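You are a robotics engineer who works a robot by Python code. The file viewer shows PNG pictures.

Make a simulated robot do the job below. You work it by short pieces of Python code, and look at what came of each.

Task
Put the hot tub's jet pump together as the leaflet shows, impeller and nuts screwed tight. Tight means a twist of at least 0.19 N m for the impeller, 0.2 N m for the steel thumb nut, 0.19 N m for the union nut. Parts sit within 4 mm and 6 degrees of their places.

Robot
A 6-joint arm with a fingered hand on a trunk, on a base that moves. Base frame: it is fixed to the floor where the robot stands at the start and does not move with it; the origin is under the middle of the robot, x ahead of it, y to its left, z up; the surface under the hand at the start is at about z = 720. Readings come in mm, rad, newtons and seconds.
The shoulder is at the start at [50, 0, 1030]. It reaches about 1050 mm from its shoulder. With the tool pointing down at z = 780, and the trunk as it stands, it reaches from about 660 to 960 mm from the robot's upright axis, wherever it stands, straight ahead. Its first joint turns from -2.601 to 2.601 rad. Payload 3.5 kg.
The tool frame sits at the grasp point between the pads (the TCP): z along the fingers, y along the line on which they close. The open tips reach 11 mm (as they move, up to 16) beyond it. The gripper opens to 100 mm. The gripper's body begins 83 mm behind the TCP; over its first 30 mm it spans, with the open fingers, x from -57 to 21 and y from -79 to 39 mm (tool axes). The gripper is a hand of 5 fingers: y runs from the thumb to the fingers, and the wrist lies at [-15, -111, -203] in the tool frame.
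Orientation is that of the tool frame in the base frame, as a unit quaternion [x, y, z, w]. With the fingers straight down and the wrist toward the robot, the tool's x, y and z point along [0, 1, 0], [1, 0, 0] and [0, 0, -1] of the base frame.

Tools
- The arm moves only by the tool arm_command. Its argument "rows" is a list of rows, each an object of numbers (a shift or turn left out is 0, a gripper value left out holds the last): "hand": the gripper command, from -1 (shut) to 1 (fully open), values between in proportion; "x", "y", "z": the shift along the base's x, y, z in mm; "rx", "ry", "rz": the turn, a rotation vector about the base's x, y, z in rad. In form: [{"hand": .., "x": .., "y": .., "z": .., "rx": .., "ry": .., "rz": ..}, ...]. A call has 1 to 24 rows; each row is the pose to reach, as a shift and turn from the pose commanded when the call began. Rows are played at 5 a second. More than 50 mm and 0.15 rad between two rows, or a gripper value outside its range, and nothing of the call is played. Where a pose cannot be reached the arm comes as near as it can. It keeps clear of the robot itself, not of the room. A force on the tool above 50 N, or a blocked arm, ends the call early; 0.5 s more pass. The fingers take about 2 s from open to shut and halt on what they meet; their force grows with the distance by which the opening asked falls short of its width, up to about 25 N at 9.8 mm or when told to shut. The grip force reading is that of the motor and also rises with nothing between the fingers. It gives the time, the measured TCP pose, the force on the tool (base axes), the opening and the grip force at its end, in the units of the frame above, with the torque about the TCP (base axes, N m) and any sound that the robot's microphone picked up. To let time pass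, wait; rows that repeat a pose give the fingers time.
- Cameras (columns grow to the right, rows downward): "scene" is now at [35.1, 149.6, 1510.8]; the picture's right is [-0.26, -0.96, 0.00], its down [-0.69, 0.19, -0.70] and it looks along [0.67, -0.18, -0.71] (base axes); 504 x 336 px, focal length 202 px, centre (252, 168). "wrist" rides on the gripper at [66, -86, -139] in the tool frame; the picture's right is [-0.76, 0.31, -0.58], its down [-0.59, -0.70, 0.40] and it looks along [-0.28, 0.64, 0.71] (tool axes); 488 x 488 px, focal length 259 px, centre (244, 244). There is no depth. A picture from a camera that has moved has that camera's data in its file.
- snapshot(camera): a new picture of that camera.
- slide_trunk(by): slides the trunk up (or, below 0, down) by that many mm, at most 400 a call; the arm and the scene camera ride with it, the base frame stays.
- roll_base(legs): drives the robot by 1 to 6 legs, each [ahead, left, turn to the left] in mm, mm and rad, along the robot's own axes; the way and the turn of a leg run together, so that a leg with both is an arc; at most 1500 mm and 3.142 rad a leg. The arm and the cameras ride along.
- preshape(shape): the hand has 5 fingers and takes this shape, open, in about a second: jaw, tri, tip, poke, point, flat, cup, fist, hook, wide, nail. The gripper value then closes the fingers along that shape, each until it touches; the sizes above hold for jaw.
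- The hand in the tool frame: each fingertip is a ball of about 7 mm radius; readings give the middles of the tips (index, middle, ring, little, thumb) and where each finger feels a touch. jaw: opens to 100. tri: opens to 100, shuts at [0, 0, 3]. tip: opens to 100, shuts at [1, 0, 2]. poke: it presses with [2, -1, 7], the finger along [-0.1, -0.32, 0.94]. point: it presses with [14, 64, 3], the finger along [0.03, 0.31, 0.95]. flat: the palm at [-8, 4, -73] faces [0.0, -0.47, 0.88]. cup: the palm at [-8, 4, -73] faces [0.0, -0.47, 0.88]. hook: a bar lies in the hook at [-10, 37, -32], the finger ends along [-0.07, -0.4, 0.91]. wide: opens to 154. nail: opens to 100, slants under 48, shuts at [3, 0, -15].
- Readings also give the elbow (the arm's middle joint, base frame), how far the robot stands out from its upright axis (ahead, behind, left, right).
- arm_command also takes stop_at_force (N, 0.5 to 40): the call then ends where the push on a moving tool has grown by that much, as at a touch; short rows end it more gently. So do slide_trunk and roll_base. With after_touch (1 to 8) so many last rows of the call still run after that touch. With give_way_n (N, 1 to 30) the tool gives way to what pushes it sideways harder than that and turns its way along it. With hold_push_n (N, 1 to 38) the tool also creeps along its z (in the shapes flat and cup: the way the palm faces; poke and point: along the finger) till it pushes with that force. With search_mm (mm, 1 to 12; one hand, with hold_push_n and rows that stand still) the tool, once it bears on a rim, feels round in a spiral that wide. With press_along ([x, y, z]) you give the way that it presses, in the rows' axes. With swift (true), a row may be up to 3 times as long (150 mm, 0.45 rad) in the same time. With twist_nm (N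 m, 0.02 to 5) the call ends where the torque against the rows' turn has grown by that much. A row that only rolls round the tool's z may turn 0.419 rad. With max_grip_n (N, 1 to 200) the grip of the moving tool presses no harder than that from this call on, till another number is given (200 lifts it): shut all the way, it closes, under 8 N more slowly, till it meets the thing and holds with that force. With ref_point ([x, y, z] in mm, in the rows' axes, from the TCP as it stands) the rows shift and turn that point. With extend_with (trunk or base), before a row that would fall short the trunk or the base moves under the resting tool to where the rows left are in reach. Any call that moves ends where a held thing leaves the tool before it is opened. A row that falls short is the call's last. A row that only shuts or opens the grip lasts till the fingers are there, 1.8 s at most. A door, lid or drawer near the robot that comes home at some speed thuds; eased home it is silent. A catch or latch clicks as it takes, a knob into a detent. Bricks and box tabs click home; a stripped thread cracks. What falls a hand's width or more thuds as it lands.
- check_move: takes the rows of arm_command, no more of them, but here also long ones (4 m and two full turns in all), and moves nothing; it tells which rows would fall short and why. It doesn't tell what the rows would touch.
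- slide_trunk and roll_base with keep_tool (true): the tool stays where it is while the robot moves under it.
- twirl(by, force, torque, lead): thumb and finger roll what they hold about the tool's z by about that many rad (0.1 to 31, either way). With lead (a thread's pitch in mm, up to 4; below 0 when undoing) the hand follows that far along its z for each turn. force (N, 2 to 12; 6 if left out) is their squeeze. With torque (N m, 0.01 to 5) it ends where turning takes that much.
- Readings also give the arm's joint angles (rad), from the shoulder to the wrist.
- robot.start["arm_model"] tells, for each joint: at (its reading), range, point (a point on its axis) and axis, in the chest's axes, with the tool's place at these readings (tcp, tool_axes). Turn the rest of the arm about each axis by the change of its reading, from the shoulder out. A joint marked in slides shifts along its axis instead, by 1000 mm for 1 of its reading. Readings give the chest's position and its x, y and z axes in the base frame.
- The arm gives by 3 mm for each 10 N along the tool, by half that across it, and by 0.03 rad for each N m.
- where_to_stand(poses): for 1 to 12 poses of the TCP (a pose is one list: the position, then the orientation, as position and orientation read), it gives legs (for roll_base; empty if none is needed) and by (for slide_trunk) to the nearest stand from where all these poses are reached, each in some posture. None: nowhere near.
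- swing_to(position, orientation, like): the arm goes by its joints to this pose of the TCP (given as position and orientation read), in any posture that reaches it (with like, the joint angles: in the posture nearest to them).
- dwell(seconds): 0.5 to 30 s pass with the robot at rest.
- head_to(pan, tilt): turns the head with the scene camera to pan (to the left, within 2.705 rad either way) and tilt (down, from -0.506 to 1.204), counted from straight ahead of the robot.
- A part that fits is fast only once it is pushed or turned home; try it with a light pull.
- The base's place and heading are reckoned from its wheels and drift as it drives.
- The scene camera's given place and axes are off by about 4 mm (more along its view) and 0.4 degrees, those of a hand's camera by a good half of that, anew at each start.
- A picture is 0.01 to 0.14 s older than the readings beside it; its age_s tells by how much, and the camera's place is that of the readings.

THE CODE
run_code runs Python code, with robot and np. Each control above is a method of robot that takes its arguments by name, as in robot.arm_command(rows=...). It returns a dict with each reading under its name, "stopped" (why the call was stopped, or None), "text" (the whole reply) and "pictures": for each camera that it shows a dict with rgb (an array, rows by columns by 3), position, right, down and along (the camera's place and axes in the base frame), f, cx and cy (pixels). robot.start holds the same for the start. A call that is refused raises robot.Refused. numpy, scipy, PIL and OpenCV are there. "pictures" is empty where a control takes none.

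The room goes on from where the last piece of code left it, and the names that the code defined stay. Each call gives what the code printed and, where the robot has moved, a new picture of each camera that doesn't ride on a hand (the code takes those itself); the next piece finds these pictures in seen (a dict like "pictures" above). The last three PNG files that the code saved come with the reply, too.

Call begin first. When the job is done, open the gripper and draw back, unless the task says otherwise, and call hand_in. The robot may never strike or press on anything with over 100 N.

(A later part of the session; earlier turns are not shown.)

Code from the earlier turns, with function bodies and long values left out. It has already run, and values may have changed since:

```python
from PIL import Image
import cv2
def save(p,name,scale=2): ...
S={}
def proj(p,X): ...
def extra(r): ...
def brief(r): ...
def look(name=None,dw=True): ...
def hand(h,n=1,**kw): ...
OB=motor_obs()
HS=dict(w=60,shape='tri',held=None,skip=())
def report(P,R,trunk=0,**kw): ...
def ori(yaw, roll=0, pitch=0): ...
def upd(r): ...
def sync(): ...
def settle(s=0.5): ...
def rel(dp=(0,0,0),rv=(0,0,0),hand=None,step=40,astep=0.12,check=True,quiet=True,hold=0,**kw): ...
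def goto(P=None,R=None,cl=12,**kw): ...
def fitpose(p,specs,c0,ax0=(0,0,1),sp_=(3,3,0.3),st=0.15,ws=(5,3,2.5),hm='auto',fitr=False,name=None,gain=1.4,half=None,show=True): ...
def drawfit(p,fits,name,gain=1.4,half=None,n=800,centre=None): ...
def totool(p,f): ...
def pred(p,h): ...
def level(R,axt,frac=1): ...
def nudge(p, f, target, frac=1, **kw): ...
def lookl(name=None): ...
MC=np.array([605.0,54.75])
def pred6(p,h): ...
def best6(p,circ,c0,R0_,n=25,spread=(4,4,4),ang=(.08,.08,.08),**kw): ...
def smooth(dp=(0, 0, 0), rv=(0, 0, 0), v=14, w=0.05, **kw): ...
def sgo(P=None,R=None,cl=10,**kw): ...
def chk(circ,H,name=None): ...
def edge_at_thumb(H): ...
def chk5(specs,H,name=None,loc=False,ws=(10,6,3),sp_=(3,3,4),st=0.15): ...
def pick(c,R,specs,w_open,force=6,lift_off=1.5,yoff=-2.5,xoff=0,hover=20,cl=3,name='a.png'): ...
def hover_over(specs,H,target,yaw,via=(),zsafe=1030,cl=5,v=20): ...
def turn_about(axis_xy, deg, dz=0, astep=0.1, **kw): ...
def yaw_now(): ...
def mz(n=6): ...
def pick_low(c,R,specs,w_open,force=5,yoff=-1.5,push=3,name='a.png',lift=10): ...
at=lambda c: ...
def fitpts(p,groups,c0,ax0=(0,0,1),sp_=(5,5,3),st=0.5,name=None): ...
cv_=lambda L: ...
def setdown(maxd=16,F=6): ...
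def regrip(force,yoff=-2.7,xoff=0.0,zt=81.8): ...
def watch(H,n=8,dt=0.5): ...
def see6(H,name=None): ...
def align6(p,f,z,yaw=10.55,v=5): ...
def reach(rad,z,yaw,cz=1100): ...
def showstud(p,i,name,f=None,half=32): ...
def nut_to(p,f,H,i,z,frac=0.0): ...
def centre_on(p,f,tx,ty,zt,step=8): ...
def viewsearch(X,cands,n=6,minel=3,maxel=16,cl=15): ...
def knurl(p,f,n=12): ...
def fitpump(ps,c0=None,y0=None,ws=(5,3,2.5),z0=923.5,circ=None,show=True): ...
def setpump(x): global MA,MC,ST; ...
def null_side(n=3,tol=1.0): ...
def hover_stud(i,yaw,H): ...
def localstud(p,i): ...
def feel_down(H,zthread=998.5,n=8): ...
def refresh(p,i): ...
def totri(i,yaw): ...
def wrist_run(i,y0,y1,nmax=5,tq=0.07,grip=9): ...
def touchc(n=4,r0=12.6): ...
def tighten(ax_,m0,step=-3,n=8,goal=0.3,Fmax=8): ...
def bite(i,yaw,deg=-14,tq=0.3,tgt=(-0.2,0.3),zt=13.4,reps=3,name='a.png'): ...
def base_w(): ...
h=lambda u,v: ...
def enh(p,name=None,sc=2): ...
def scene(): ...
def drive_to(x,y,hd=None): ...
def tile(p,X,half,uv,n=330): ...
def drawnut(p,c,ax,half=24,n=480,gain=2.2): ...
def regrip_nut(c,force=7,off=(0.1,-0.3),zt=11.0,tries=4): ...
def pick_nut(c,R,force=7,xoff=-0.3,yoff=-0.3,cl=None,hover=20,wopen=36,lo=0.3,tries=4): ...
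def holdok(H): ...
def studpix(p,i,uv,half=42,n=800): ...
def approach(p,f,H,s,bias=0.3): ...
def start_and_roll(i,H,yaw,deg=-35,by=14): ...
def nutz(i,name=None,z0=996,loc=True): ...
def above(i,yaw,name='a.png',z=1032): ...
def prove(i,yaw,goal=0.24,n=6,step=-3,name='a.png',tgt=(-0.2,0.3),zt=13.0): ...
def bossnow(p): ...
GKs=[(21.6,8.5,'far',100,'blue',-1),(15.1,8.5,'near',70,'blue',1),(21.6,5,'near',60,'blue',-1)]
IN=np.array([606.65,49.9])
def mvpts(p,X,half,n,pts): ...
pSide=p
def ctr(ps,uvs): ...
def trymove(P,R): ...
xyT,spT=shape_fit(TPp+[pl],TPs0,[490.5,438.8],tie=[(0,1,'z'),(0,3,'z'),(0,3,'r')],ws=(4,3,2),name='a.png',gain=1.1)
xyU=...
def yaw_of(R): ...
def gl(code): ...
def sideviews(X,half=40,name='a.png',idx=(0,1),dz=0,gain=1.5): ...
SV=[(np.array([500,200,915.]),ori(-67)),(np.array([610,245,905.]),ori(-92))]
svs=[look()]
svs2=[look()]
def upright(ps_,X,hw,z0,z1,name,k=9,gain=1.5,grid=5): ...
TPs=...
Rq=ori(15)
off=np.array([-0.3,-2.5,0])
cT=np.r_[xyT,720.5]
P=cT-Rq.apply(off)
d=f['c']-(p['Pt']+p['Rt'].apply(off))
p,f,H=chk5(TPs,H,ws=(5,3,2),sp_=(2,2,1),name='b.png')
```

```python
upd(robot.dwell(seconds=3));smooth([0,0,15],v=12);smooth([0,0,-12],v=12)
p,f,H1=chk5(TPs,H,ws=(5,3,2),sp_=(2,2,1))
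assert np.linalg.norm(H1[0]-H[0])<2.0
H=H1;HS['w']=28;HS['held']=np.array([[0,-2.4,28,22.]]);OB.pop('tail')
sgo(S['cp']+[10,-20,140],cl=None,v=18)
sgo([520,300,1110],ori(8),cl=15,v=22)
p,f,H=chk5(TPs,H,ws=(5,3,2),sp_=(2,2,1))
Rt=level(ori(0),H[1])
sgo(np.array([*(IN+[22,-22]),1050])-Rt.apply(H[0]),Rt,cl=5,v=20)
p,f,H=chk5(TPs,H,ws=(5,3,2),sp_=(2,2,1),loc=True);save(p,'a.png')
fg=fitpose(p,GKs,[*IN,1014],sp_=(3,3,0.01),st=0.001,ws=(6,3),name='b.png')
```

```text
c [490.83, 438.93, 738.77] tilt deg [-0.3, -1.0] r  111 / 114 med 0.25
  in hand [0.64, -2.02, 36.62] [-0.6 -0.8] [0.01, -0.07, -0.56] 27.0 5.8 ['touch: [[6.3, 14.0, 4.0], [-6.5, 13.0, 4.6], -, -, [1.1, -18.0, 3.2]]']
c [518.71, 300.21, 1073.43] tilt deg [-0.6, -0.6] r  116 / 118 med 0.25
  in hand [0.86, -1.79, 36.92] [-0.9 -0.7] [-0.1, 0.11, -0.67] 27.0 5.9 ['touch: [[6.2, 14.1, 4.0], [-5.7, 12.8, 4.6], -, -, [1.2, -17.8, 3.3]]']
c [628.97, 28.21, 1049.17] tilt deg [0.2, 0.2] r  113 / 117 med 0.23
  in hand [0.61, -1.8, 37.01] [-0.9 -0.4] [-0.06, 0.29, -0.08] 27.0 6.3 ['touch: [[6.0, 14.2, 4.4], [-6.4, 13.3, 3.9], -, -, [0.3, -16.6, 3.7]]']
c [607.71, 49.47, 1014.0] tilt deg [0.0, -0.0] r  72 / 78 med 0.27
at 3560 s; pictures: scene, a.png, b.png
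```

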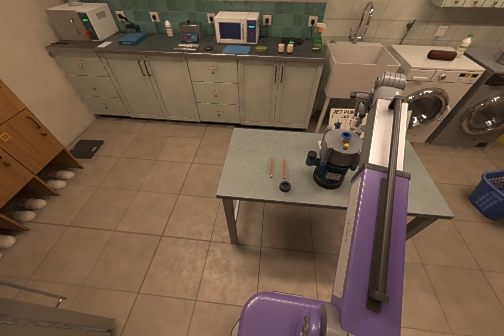

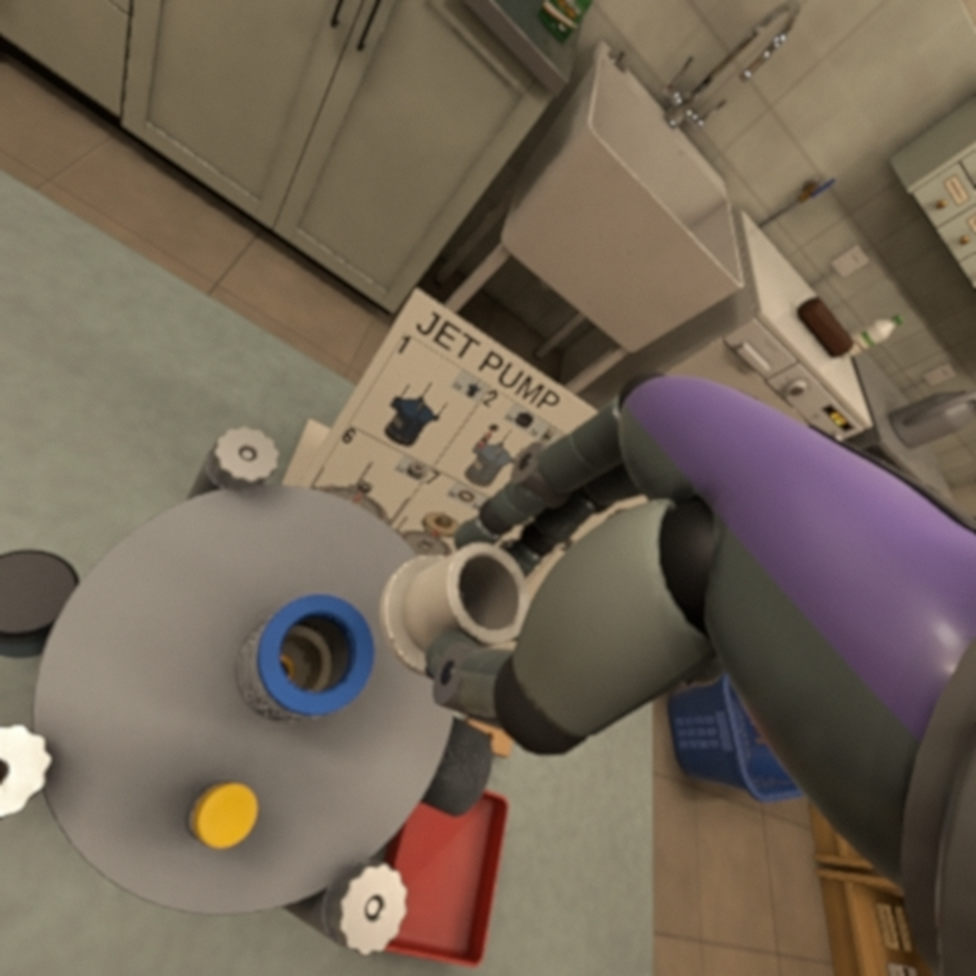

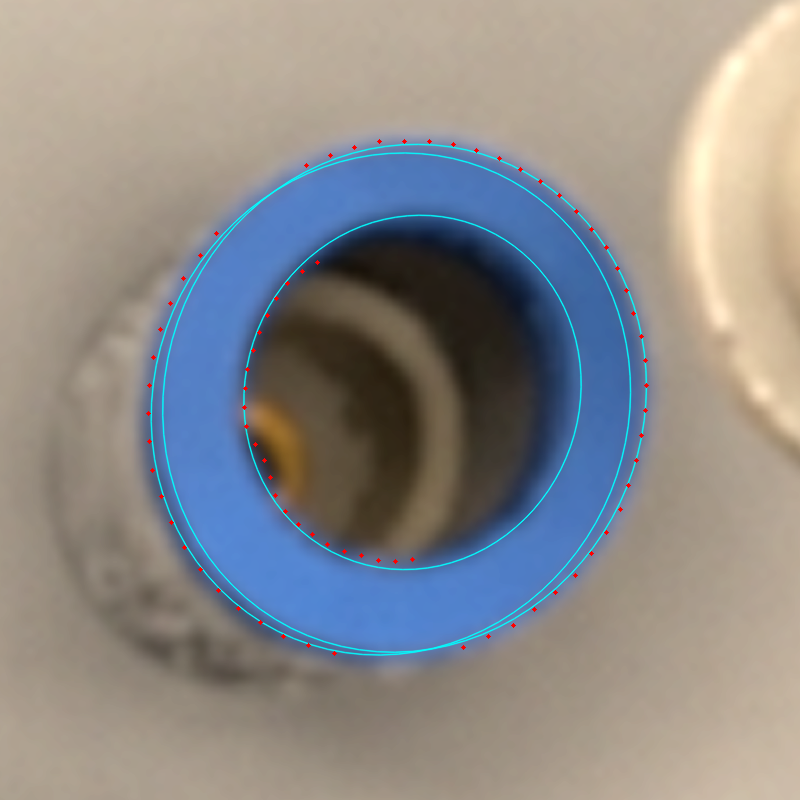

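```python
G2=np.array([607.2,49.8])
nudge(p,f,[*G2,1036],step=5,stop_at_force=3)
p,f,H=chk5(TPs,H,ws=(5,3,2),sp_=(2,2,1),loc=True)
nudge(p,f,[*G2,1027],frac=0.5,step=2,stop_at_force=3)
p,f,H=chk5(TPs,H,ws=(5,3,2),sp_=(2,2,1),loc=True)
d=G2-f['c'][:2];rel([d[0]*0.7,d[1]*0.7,0]);F0=mz(2)[1]
for k in range(9):
    r=rel([0,0,-2],step=0.4,stop_at_force=2.0);m,F=mz(2)
    print('bottom z %.1f'%(S['r']['position'][2]-H[0][2]),(F-F0).round(1),S['r']['gripper_width'],extra(S['r']))
    if np.linalg.norm(F-F0)>1.3: break
p,f,H2=chk5(TPs,H,ws=(5,3,2),sp_=(2,2,2),loc=True,name='b.png')
```

```text
nudge [-21.9  21.4 -13.2] [ 0.2 -0.2  0. ]
c [606.71, 49.8, 1036.53] tilt deg [-0.4, -0.5] r  100 / 111 med 0.2
  in hand [0.95, -1.86, 36.79] [-1.2 -0.8] [-0.02, 0.34, -0.53] 25.7 5.0 ['touch: [[6.1, 14.1, 4.2], [-6.8, 13.8, 3.6], -, -, [0.1, -17.2, 2.7]]']
nudge [ 0.6  0.2 -9.5] [-0.2  0.2  0. ]
c [603.21, 50.95, 1028.41] tilt deg [3.0, 0.7] r  111 / 118 med 0.13
  in hand [0.93, -5.23, 35.51] [-0.4  2.7] [-0.11, -0.55, -0.16] 26.9 5.3 ['touch: [[4.6, 14.3, 3.5], [-6.3, 13.1, 4.4], -, -, [-0.4, -17.0, 1.5]]']
bottom z 1026.8 [-0.1  0.   0.2] 28.3 ['touch: [[5.8, 14.2, 2.9], [-6.6, 12.7, 4.4], -, -, [0.1, -18.3, 1.6]]']
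bottom z 1025.1 [-0.2  0.5  1. ] 22.6 ['touch: [[6.9, 13.0, 4.1], [-7.1, 12.8, 4.2], -, -, [-0.4, -17.5, 3.2]]']
t 3572.0 pos [ 612.3   49.1 1059.9] F [0.8, -0.5, 0.5] M [0.0, -0.01, -0.01] w 25.4 g 6.9 stop stopped in row 5: the force on the tool changed by as much as was asked; the commanded pose now lies on the row's line, as far along as the tool got ['touch: [[6.0, 13.0, 3.4], [-6.9, 13.5, 3.1], -, -, [0.6, -17.7, 1.9]]', "stopped in row 5: the force on the tool changed by as much as was asked; the commanded pose now lies on the row's line, as far along as the tool got"]
bottom z 1024.7 [ 0.2 -0.   1.5] 23.5 ['touch: [[6.2, 14.2, 4.9], [-7.4, 12.4, 3.7], -, -, [0.0, -17.9, 2.2]]']
c [607.01, 51.14, 1025.93] tilt deg [2.4, -0.4] r  107 / 118 med 0.22
  in hand [2.48, -5.08, 34.79] [-1.6  1.7] [0.3, -0.19, 1.75] 23.5 5.5 ['touch: [[5.3, 14.1, 4.4], [-6.6, 13.3, 4.4], -, -, [0.6, -18.0, 1.9]]']
at 3574 s; pictures: scene, b.png
```

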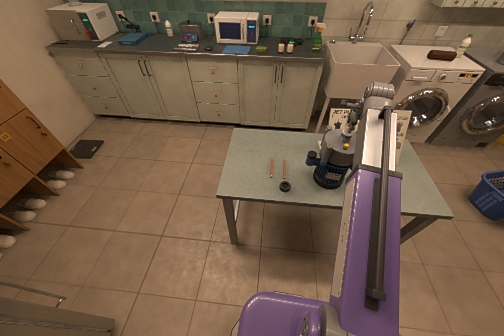

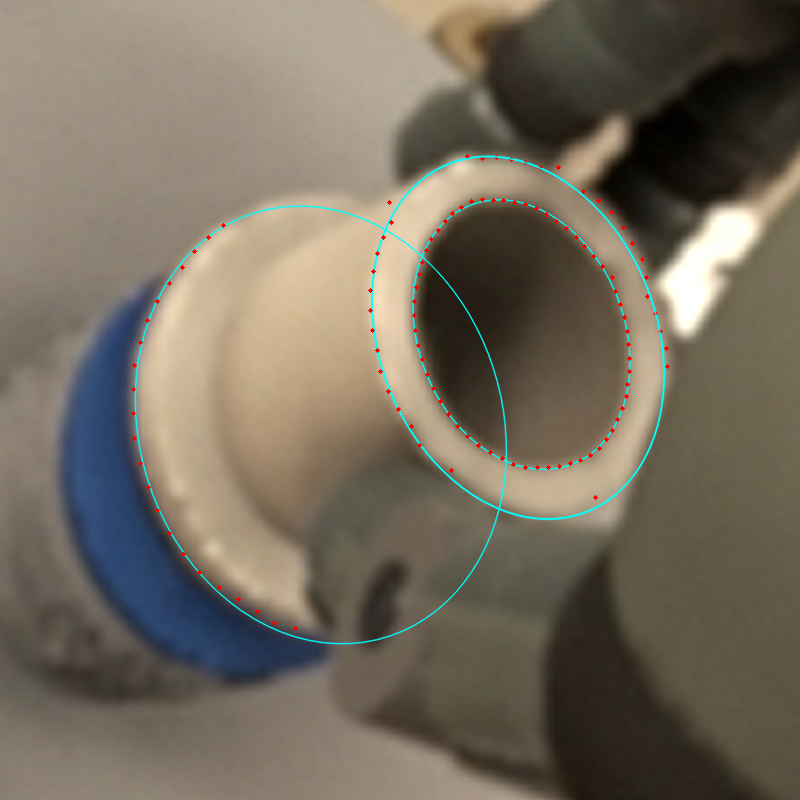

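```python
TPs2=[TPs[0],TPs[1],(21.7,8.5,'near',70,'red',-1),TPs[3]]
f=fitpose(p,TPs2,*pred(p,(np.array([0.9,-1.9,36.8]),np.array([0,0,-1.]))),sp_=(2,2,1),st=0.1,ws=(5,3,2),name='b.png');print(totool(p,f))
ft=fitpose(p,[TPs[0],TPs[1],TPs[3]],*pred(p,(np.array([0.9,-1.9,36.8]),np.array([0,0,-1.]))),sp_=(2,2,0.5),st=0.02,ws=(5,3,2));print(totool(p,ft))
print(touchc(4,16))
fg=fitpose(p,[(21.6,5,'near',50,'blue',-1)],[*G2,1014],sp_=(3,3,0.01),st=0.001,ws=(6,3))
```

```text
c [609.17, 49.93, 1024.21] tilt deg [1.0, -0.0] r  109 / 116 med 0.14
(array([ 1.3, -2.9, 36.5]), array([-0.,  0., -1.]))
c [609.43, 49.31, 1023.97] tilt deg [0.9, 0.6] r  90 / 95 med 0.22
(array([ 0.7, -2.6, 36.8]), array([-0.,  0., -1.]))
(array([ 0.4, -1.6, 16.5]), array([[  5.8,  14. ,   4.5],
       [ -6.9,  13.2,   4.2],
       [  0.1, -18.1,   1.9]]))
c [607.09, 49.61, 1014.0] tilt deg [0.0, -0.0] r  17 / 17 med 0.13
at 3576 s; pictures: scene, b.png
```

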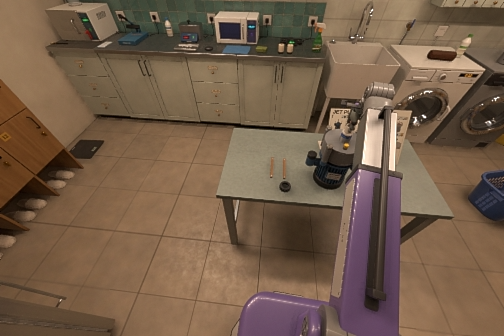

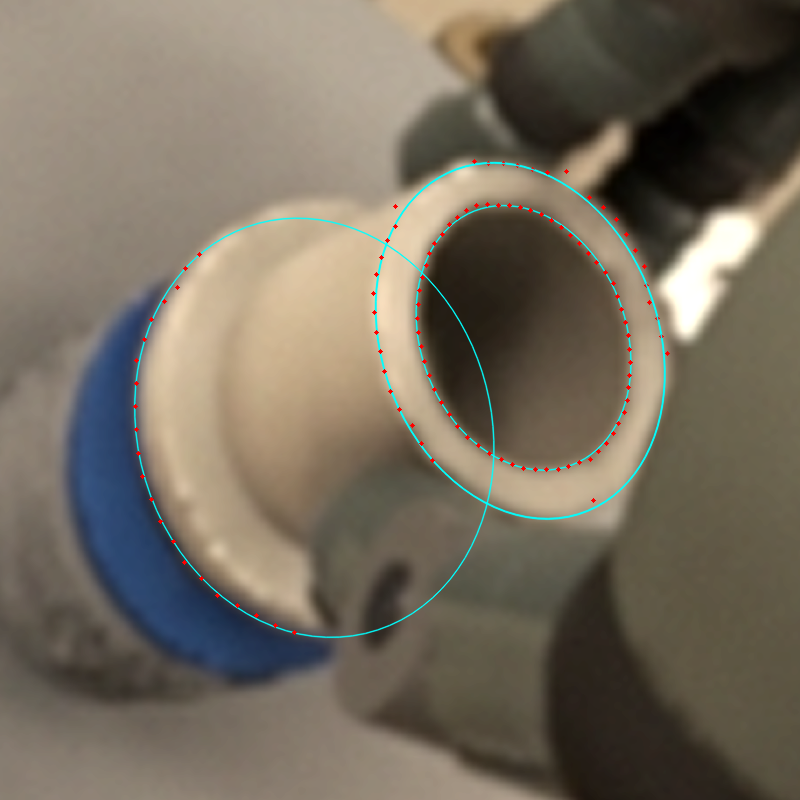

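```python
H=totool(p,f);rel([0,0,2]);rel([-2.5,0,0],step=1);settle()
p,f,H=chk5(TPs2,H,ws=(5,3,2),sp_=(2,2,1),loc=True)
d=G2-f['c'][:2]
if np.linalg.norm(d)<2: rel([d[0]*0.6,d[1]*0.6,0])
F0=mz(2)[1]
for k in range(9):
    r=rel([0,0,-2],step=0.4,stop_at_force=2.5);m,F=mz(2)
    print('bottom z %.1f'%(S['r']['position'][2]-36.8),(F-F0).round(1),S['r']['gripper_width'],extra(S['r']))
    if np.linalg.norm(F-F0)>1.5: break
p,f,H2=chk5(TPs2,H,ws=(5,3,2),sp_=(2,2,2),loc=True,name='b.png')
```

```text
c [606.74, 50.46, 1025.53] tilt deg [0.5, 0.3] r  111 / 112 med 0.14
  in hand [1.46, -3.34, 36.27] [-0.9 -0.3] [0.07, 0.0, -0.54] 23.1 5.6 ['touch: [[6.4, 12.4, 4.0], [-6.3, 12.5, 4.1], -, -, [1.0, -17.9, 3.6]]']
bottom z 1024.1 [ 0.1 -0.2  1.8] 21.6 ['touch: [[6.9, 12.9, 3.2], [-7.1, 11.7, 3.9], -, -, [-0.4, -17.9, 3.1]]']
c [606.98, 49.85, 1024.42] tilt deg [0.1, 1.0] r  100 / 104 med 0.14
  in hand [0.98, -3.04, 36.09] [-0.3 -0.7] [-0.39, -0.36, 1.37] 21.6 5.1 ['touch: [[8.4, 13.1, 3.1], [-7.1, 12.9, 3.7], -, -, [0.4, -18.2, 2.7]]']
at 3582 s; pictures: scene, b.png
```

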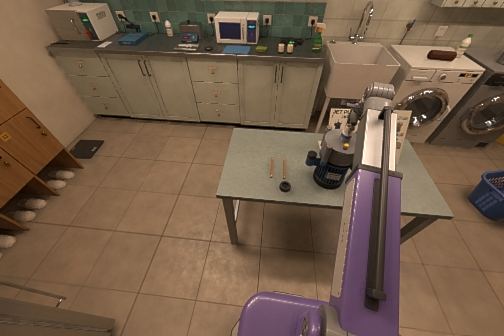

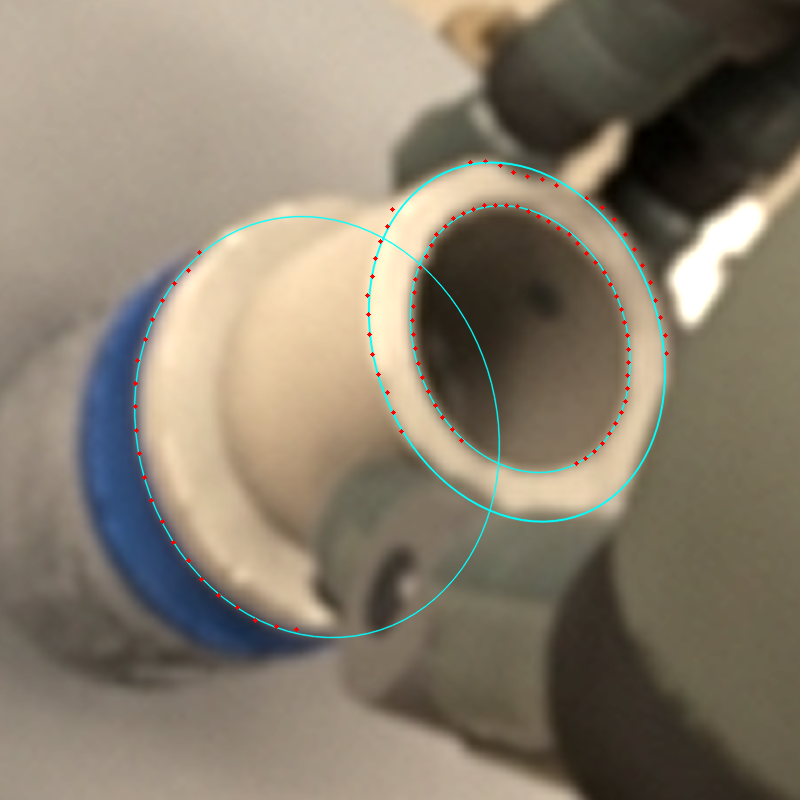

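```python
def stat(tag=''):
    m,F=mz(2);r=S['r'];print(tag,np.round(r['position'],1),'cmd',S['cp'].round(1),(F-F0).round(1),m.round(3),r['gripper_width'],r['grip_force'],[e for e in extra(r) if 'touch' not in e]);return F-F0
F=stat('start')
rel([0,0,-0.8],step=0.4);F=stat('push')
last=np.zeros(2)
for a in np.radians(np.arange(0,360,60)):
    if F[2]<0.8: break
    o=1.0*np.array([np.cos(a),np.sin(a)]);rel(np.r_[o-last,0],step=0.5);last=o;F=stat('%d'%np.degrees(a))
p,f,H2=chk5(TPs2,H,ws=(5,3,2),sp_=(2,2,2),loc=True,name='b.png')
```

```text
start [ 610.3   49.2 1060.9] cmd [ 610.1   48.7 1059.9] [-0.  -0.1  1.9] [-0.  -0.1  0. ] 21.6 6.0 []
push [ 610.3   48.7 1060.7] cmd [ 610.1   48.7 1059.1] [-0.   0.3  2.7] [ 0.  -0.1  0. ] 21.1 8.2 []
0 [ 611.    48.8 1060.1] cmd [ 611.1   48.7 1059.1] [-0.6  0.5  3. ] [ 0. -0. -0.] 21.0 7.9 []
59 [ 610.6   49.3 1059.9] cmd [ 610.6   49.6 1059.1] [0.  0.3 2.7] [-0. -0.  0.] 21.2 7.8 []
119 [ 611.    48.6 1059.8] cmd [ 609.6   49.6 1059.1] [0.1 0.1 2.5] [-0.  -0.1  0. ] 22.2 7.9 []
180 [ 609.    49.2 1059.8] cmd [ 609.1   48.7 1059.1] [ 1.  -0.1  2.6] [-0. -0. -0.] 22.2 8.2 []
239 [ 608.4   47.1 1059.7] cmd [ 609.6   47.9 1059.1] [0.3 0.8 2.9] [ 0. -0.  0.] 20.8 7.9 []
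300 [ 611.    46.9 1060.7] cmd [ 610.6   47.9 1059.1] [-0.5  0.   3. ] [ 0. -0. -0.] 20.8 7.4 []
c [607.62, 48.42, 1024.25] tilt deg [0.6, 0.2] r  93 / 104 med 0.14
  in hand [0.99, -2.83, 36.02] [-1.  -0.2] [-0.52, 0.18, 2.82] 20.3 7.8 ['touch: [[6.8, 12.5, 3.6], [-7.8, 12.7, 3.8], -, -, [-0.5, -17.9, 2.7]]']
at 3596 s; pictures: scene, b.png
```

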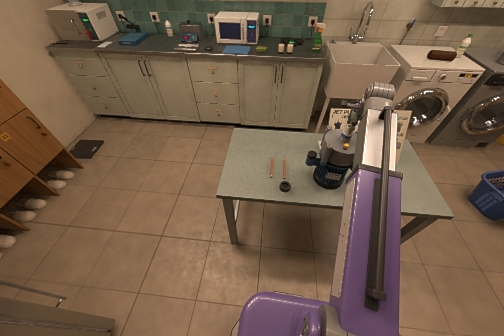

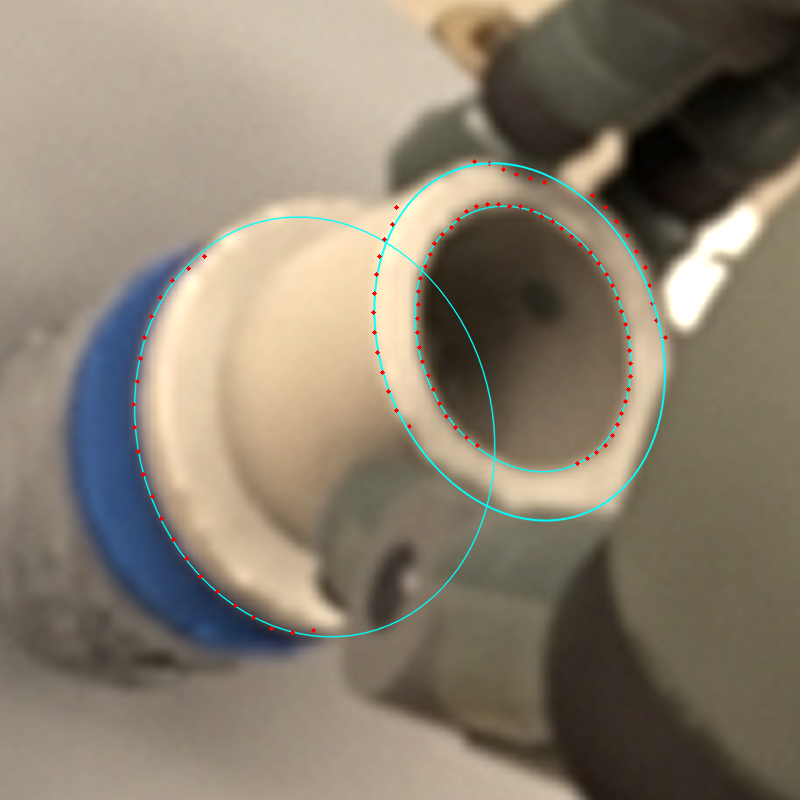

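```python
base_xy=np.array([610.1,48.7]);done=False
for o in ([-1.6,0.5],[-2.8,1.0],[-1.6,-0.8],[-1.2,1.8]):
    rel([0,0,1063-S['cp'][2]],step=1.5);d=base_xy+o-S['cp'][:2];rel([d[0],d[1],0],step=1);settle()
    r=rel([0,0,-6.5],step=0.4,stop_at_force=2.5);F=stat(str(o))
    if S['r']['position'][2]<1058.3: done=True;break
print(done)
p,f,H2=chk5(TPs2,H,ws=(5,3,2),sp_=(2,2,2),loc=True,name='b.png')
```

```text
[-1.6, 0.5] [ 608.9   49.4 1057. ] cmd [ 608.5   49.2 1056.5] [0.2 0.  0.1] [-0.  0.  0.] 18.8 5.0 []
True
c [604.55, 49.27, 1020.0] tilt deg [1.8, 1.0] r  89 / 104 med 0.14
  in hand [0.71, -3.26, 36.65] [-0.2  1.1] [-0.2, 0.0, -0.06] 18.8 5.3 ['touch: [[8.6, 13.4, 3.7], [-7.7, 13.1, 4.1], -, -, [-0.3, -17.1, 3.3]]']
at 3604 s; pictures: scene, b.png
```

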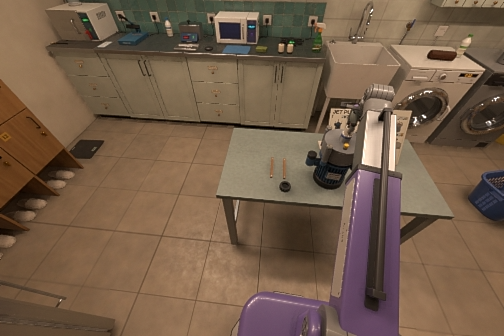

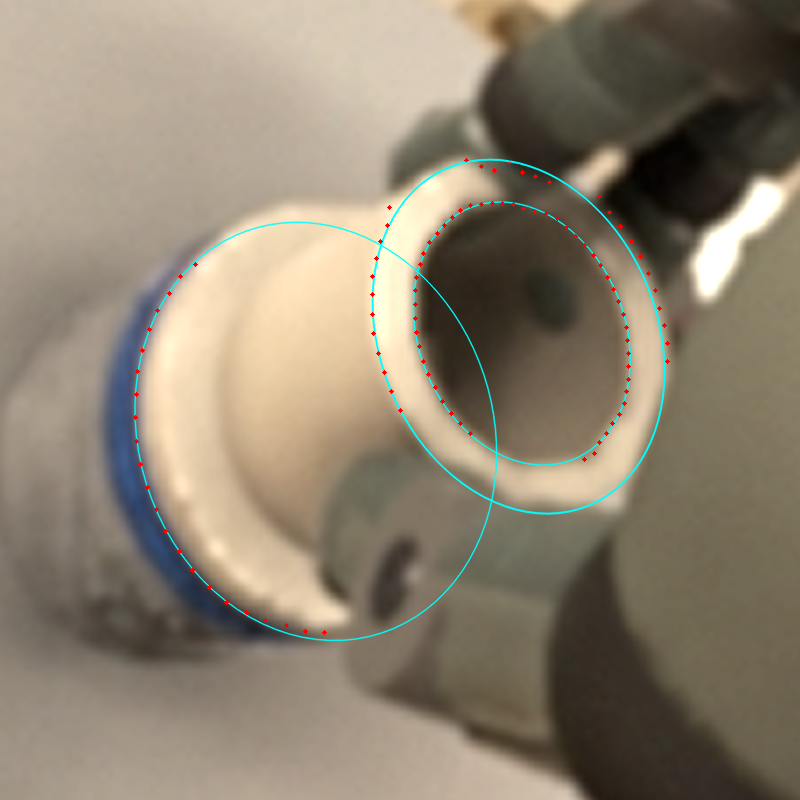

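```python
r=rel([0,0,-8],step=0.5,stop_at_force=2.5);F=stat('down')
for w in (27,34,46):
    r=hand(w/50-1,2);print(r['gripper_width'],r['mean force'],extra(r))
settle();sync();HS['held']=None;HS['w']=46
r=rel([0,0,25],step=4,stop_at_force=3);p=lookl()
f=fitpose(p,TPs2,[*G2,1015],sp_=(3,3,3),st=0.1,ws=(6,3,2),name='b.png')
```

```text
t 3606.5 pos [ 608.9   50.1 1053.7] F [-0.5, -0.4, 1.3] M [-0.01, -0.01, -0.01] w 19.7 g 7.0 stop stopped in row 11: the force on the tool changed by as much as was asked; the commanded pose now lies on the row's line, as far along as the tool got ['touch: [[7.9, 13.3, 3.7], [-7.1, 12.8, 5.1], -, -, [0.3, -16.9, 3.0]]', "stopped in row 11: the force on the tool changed by as much as was asked; the commanded pose now lies on the row's line, as far along as the tool got"]
down [ 608.9   50.1 1053.6] cmd [ 608.9   50.1 1053.7] [-0.3 -0.3  1.1] [-0. -0.  0.] 20.0 5.7 []
23.7 [0.03, -0.04, 0.02] ['touch: [-, -, -, -, [-0.3, -16.7, 2.7]]']
33.5 [0.04, 0.03, -0.26] []
43.7 [0.13, 0.3, -0.11] []
c [606.85, 49.2, 1016.29] tilt deg [-0.3, 0.3] r  130 / 131 med 0.13
at 3614 s; pictures: scene, b.png
```

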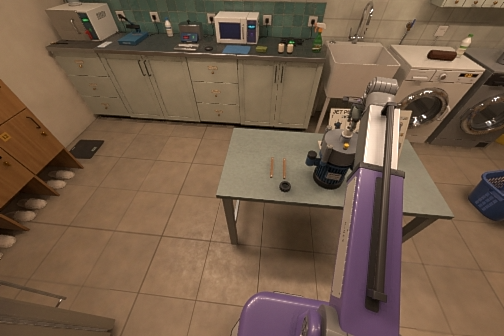

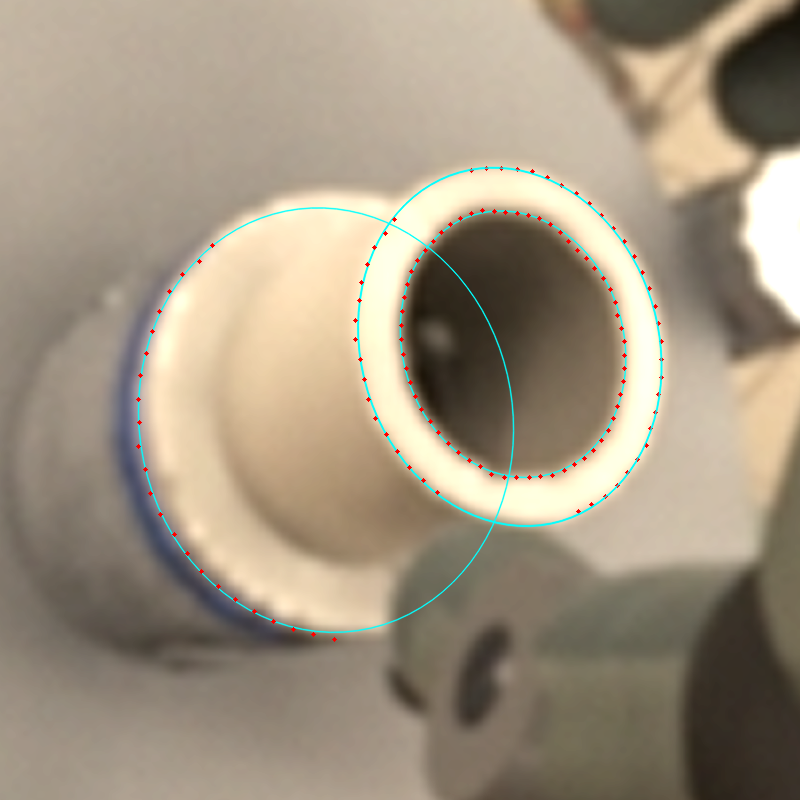

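```python
OB['tailon']=(*IN,17,1000,1061);OB['hinlet']=(*MC,22.5,900,1029)
rel([0,0,60],step=20)
P,R=SV[0];goto([P[0]+20,P[1]+15,1130],R,cl=20);goto(P+[0,15,15],R,cl=20);goto(P+[0,15,12],R,cl=20);svs3=[look()]
goto(SV[1][0]+[0,10,15],SV[1][1],cl=20);svs3.append(look())
upright(svs3,IN,32,985,1068,'a.png')
```

```text
at 3625 s; pictures: scene, a.png
```

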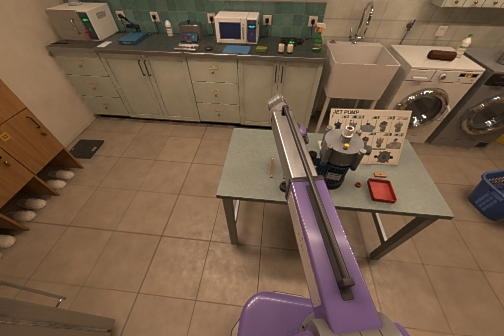

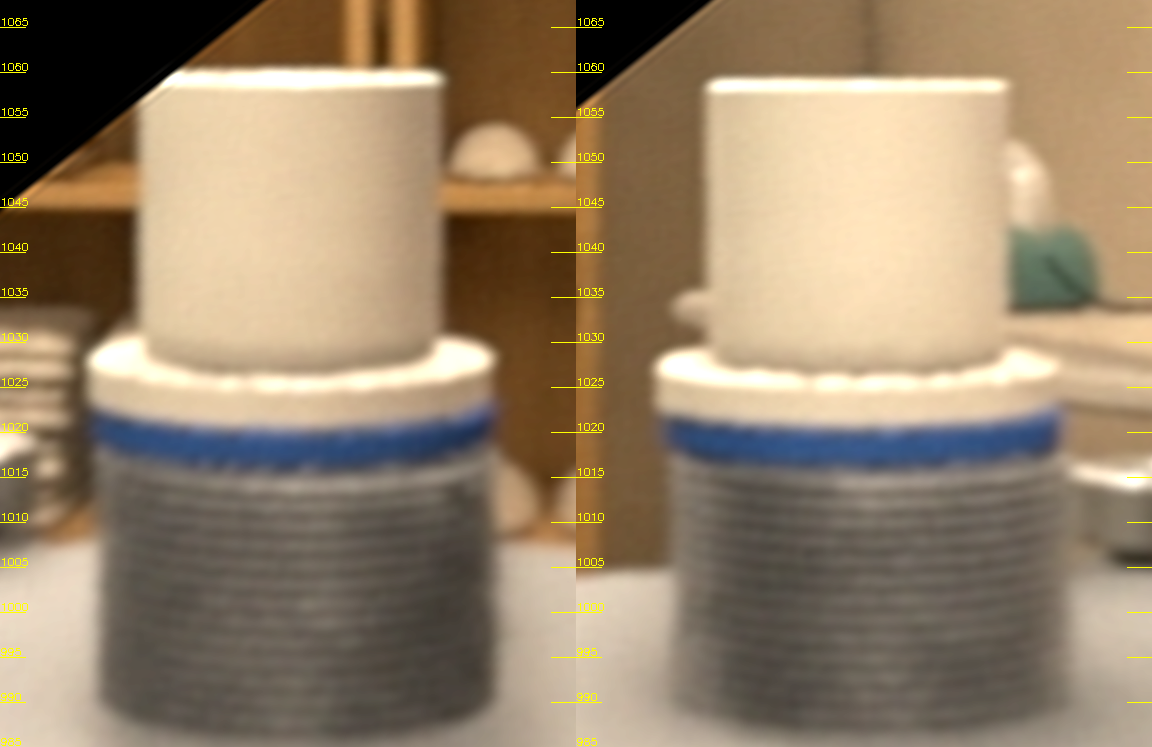

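```python
for yw in (-100,-85,-70,0,70,85,100,115):
    print(yw,end=' ');report(np.r_[IN,1028]-ori(yw).apply([0,-3,0]),ori(yw),w=52)
```

```text
-100 [ 606.1   46.9 1028. ] q [0.02, 1.74, 0.0, 0.27, -0.65, -1.89, 1.71] err 0.0 [('tailon', -1), ('hinlet', 0), ('housing', 26), ('shaft', 31)]
-85 [ 606.9   46.9 1028. ] q [0.02, 1.75, 0.0, 0.25, -0.66, -1.73, 1.49] err 0.0 [('tailon', -1), ('hinlet', 0), ('housing', 26), ('shaft', 31)]
-70 [ 607.7   47.1 1028. ] q [0.02, 1.75, 0.0, 0.22, -0.63, -1.58, 1.27] err 0.0 [('tailon', -1), ('hinlet', 0), ('housing', 26), ('shaft', 31)]
0 [ 609.6   49.9 1028. ] q [0.19, 1.77, 0.0, 0.16, 0.03, -1.13, -0.06] err 0.0 [('tailon', -1), ('hinlet', 0), ('boss', 12), ('housing', 26)]
70 [ 607.7   52.7 1028. ] q [0.31, 1.75, 0.0, 0.25, 0.64, -1.61, -1.33] err 0.0 [('tailon', -1), ('hinlet', 0), ('housing', 26), ('shaft', 31)]
85 [ 606.9   52.9 1028. ] q [0.31, 1.74, 0.0, 0.28, 0.66, -1.75, -1.53] err 0.0 [('tailon', -1), ('hinlet', 0), ('housing', 26), ('shaft', 31)]
100 [ 606.1   52.9 1028. ] q [0.3, 1.73, 0.0, 0.31, 0.65, -1.9, -1.74] err 0.0 [('tailon', -1), ('hinlet', 0), ('housing', 26), ('shaft', 31)]
115 [ 605.4   52.6 1028. ] q [0.28, 1.73, 0.0, 0.32, 0.6, -2.01, -1.95] err 6.3 [('tailon', -1), ('hinlet', 0), ('housing', 26), ('boss', 30)]
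at 3625 s; pictures: none, as the robot has not moved
```

```python
UNs=[(27.3,23,'far',70,'gray',1),(17.4,23,'near',80,'gray',0),(17.4,23,'far',70,'gray',1),(27.0,23,'near',50,'gray',-1),(28.2,0,'near',60,'gray',1)]
goto([590,275,930],ori(-70),cl=20);goto([510,290,900],ori(-10),cl=20)
hand(70/50-1,2,max_grip_n=200);HS['w']=70
Rq=ori(15);off=np.array([-0.3,-3.5,0]);cU=np.r_[xyU,720.5]
P=cU-Rq.apply(off);P[2]=810;goto(P,Rq,cl=15);P[2]=768;goto(P,Rq,cl=5);p=look()
f=fitpose(p,UNs,cU,sp_=(3,3,0.3),st=0.001,ws=(6,3,2),name='a.png',gain=2);d=f['c']-(p['Pt']+p['Rt'].apply(off));print(d)
r=rel([d[0],d[1],0]);r=rel([0,0,-29],step=4,stop_at_force=3);p=look()
f=fitpose(p,UNs,cU,sp_=(3,3,0.5),st=0.001,ws=(5,3,2),name='b.png',gain=2);print(totool(p,f),S['r']['fingertips'])
```

```text
c [477.49, 257.7, 720.52] tilt deg [-0.0, 0.0] r  112 / 120 med 0.24
[  1.9   0.2 -46.9]
c [477.02, 258.79, 720.51] tilt deg [0.0, -0.0] r  83 / 92 med 0.26
(array([ 0.1, -5.1, 17.2]), array([ 0., -0., -1.])) [[7.9, 42.2, 4.6], [-8.8, 41.6, 4.1], [-24.4, -17.1, -41.0], [-32.7, -15.4, -49.5], [-0.2, -43.1, 2.9]]
at 3637 s; pictures: scene, a.png, b.png
```

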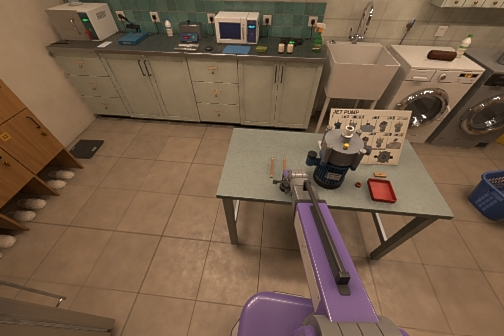

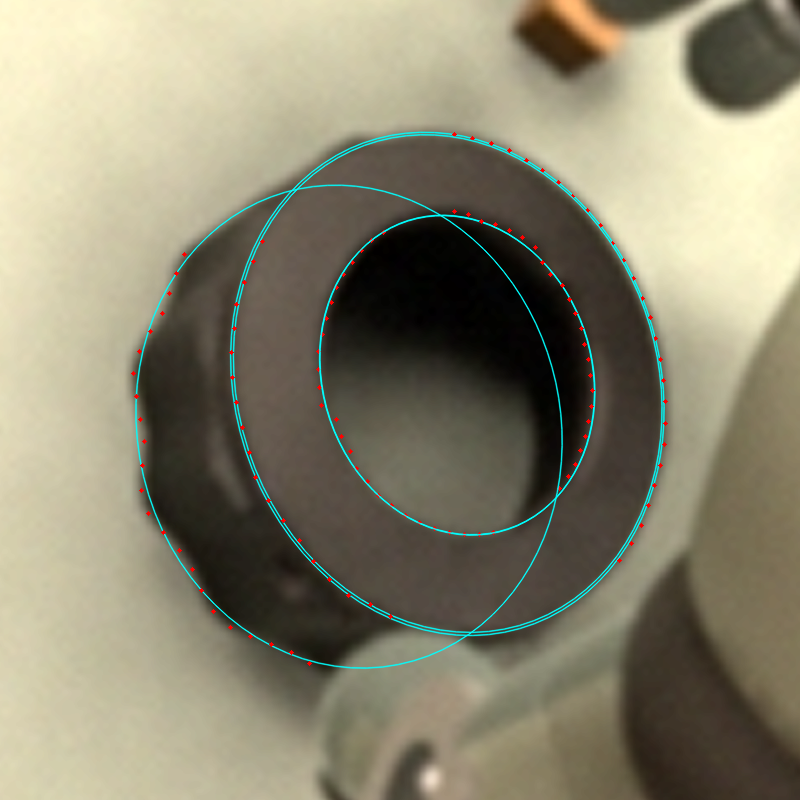

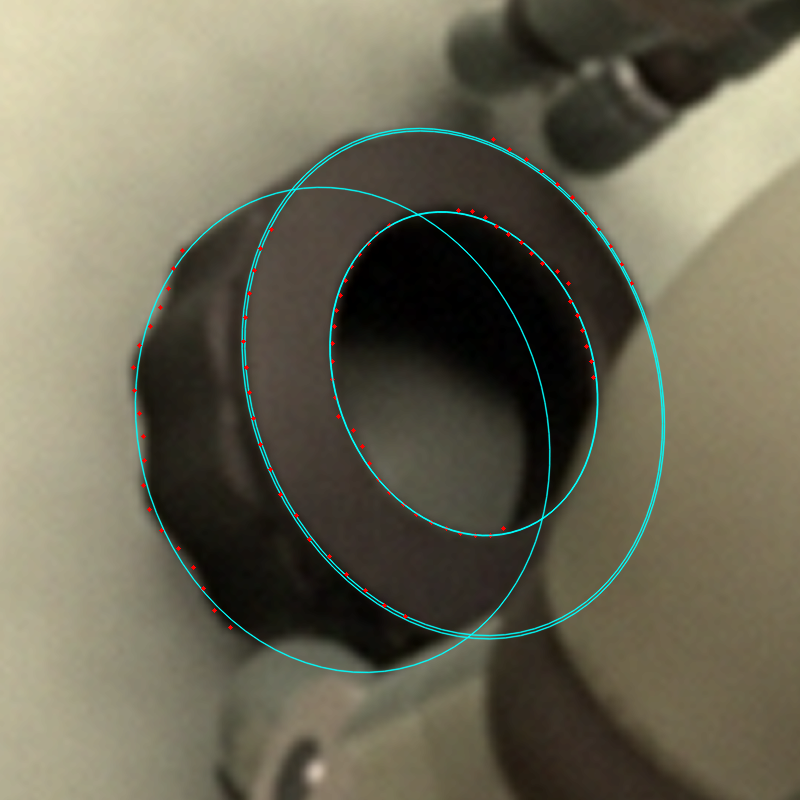

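```python
centre_on(p,f,-0.3,-2.0,17.0);p=look()
f=fitpose(p,UNs,cU,sp_=(3,3,0.5),st=0.001,ws=(5,3,2));print(totool(p,f))
r=hand(-1,5,max_grip_n=9);p=look();brief(S['r']);print(S['r']['fingertips'])
f=fitpose(p,UNs,f['c'],sp_=(3,3,0.5),st=0.03,ws=(6,3,2));H=totool(p,f);print(H)
smooth([0,0,14],v=4)
p,f,H=chk5(UNs,H,ws=(5,3,2),sp_=(2,2,1));drawfit(p,[f],'b.png',2);print(touchc(3,28))
```

```text
c [477.04, 257.95, 720.57] tilt deg [0.0, -0.0] r  83 / 95 med 0.26
(array([-0.2, -2. , 18. ]), array([ 0., -0., -1.]))
t 3641.7 pos [478.9 258.4 739.4] F [0.26, -0.13, 0.21] M [-0.03, 0.05, 0.0] w 49.9 g 9.4 stop None ['touch: [[6.8, 26.2, 3.7], [-8.3, 25.8, 3.6], -, -, [-1.6, -29.5, 2.5]]']
[[9.5, 31.0, 4.7], [-8.8, 30.5, 3.8], [-22.9, -18.4, -55.5], [-31.4, -16.6, -60.9], [-0.2, -35.9, 2.8]]
c [477.75, 258.08, 720.64] tilt deg [-0.5, -0.6] r  76 / 91 med 0.27
(array([-0.3, -1.3, 18. ]), array([-0., -0., -1.]))
c [478.1, 258.75, 735.53] tilt deg [-0.3, -0.7] r  75 / 88 med 0.31
  in hand [-0.13, -1.73, 17.52] [-0.5 -0.5] [0.09, 0.48, -0.4] 49.8 8.8 ['touch: [[6.8, 26.4, 4.4], [-8.5, 25.7, 4.3], -, -, [-1.1, -29.7, 2.8]]']
(array([-0.6, -1.8, 28.8]), array([[  7. ,  25.9,   4. ],
       [ -8. ,  26. ,   3.7],
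       [ -0.9, -30.6,   3.3]]))
at 3645 s; pictures: scene, b.png
```

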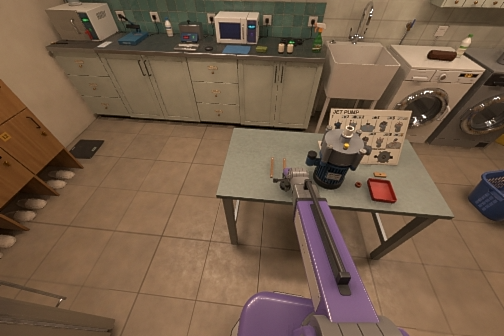

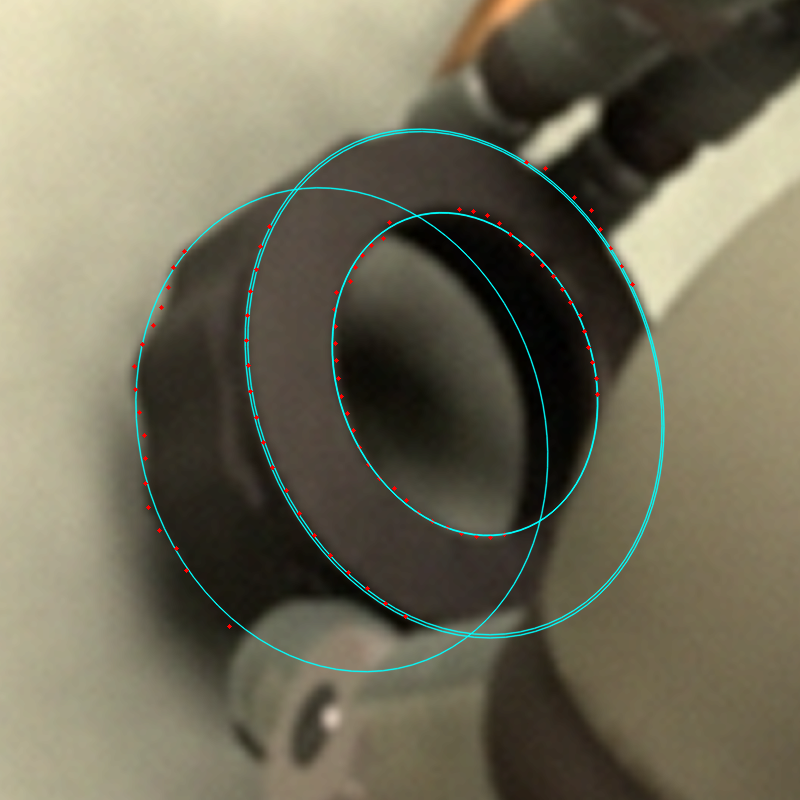

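```python
HS['w']=52;HS['held']=np.array([[0,-1.7,0,29.]]);OB.pop('union')
sgo(S['cp']+[15,15,130],cl=None,v=18)
sgo([505,260,1130],ori(15),cl=15,v=22)
p,f,H=chk5(UNs,H,ws=(5,3,2),sp_=(2,2,1))
Rt=level(ori(15),H[1])
sgo(np.array([*(IN+[30,-18]),1085])-Rt.apply(H[0]),Rt,cl=5,v=20)
p,f,H=chk5(UNs,H,ws=(5,3,2),sp_=(2,2,1),loc=True);save(p,'a.png')
ft=fitpose(p,TPs2,[*G2,1015.5],sp_=(3,3,0.3),st=0.001,ws=(6,3,2),name='b.png');print(p['Pt']-p['P'])
```

```text
c [502.04, 261.51, 1112.68] tilt deg [-0.3, -1.3] r  77 / 89 med 0.19
  in hand [0.08, -1.93, 17.48] [-1.1 -0.7] [0.02, -0.23, -0.6] 49.1 8.9 ['touch: [[7.0, 25.6, 4.2], [-8.2, 25.7, 3.6], -, -, [-0.7, -30.4, 3.5]]']
c [638.12, 32.94, 1084.7] tilt deg [-0.7, -0.7] r  76 / 90 med 0.26
  in hand [0.32, -1.15, 17.47] [-1.7 -1.2] [0.04, 0.08, -0.53] 49.1 9.0 ['touch: [[6.5, 26.1, 5.0], [-7.7, 26.9, 4.0], -, -, [-1.1, -30.1, 3.0]]']
c [607.32, 49.0, 1015.5] tilt deg [-0.0, 0.0] r  129 / 132 med 0.13
[-0.2  0.7  0.1]
at 3657 s; pictures: scene, a.png, b.png
```

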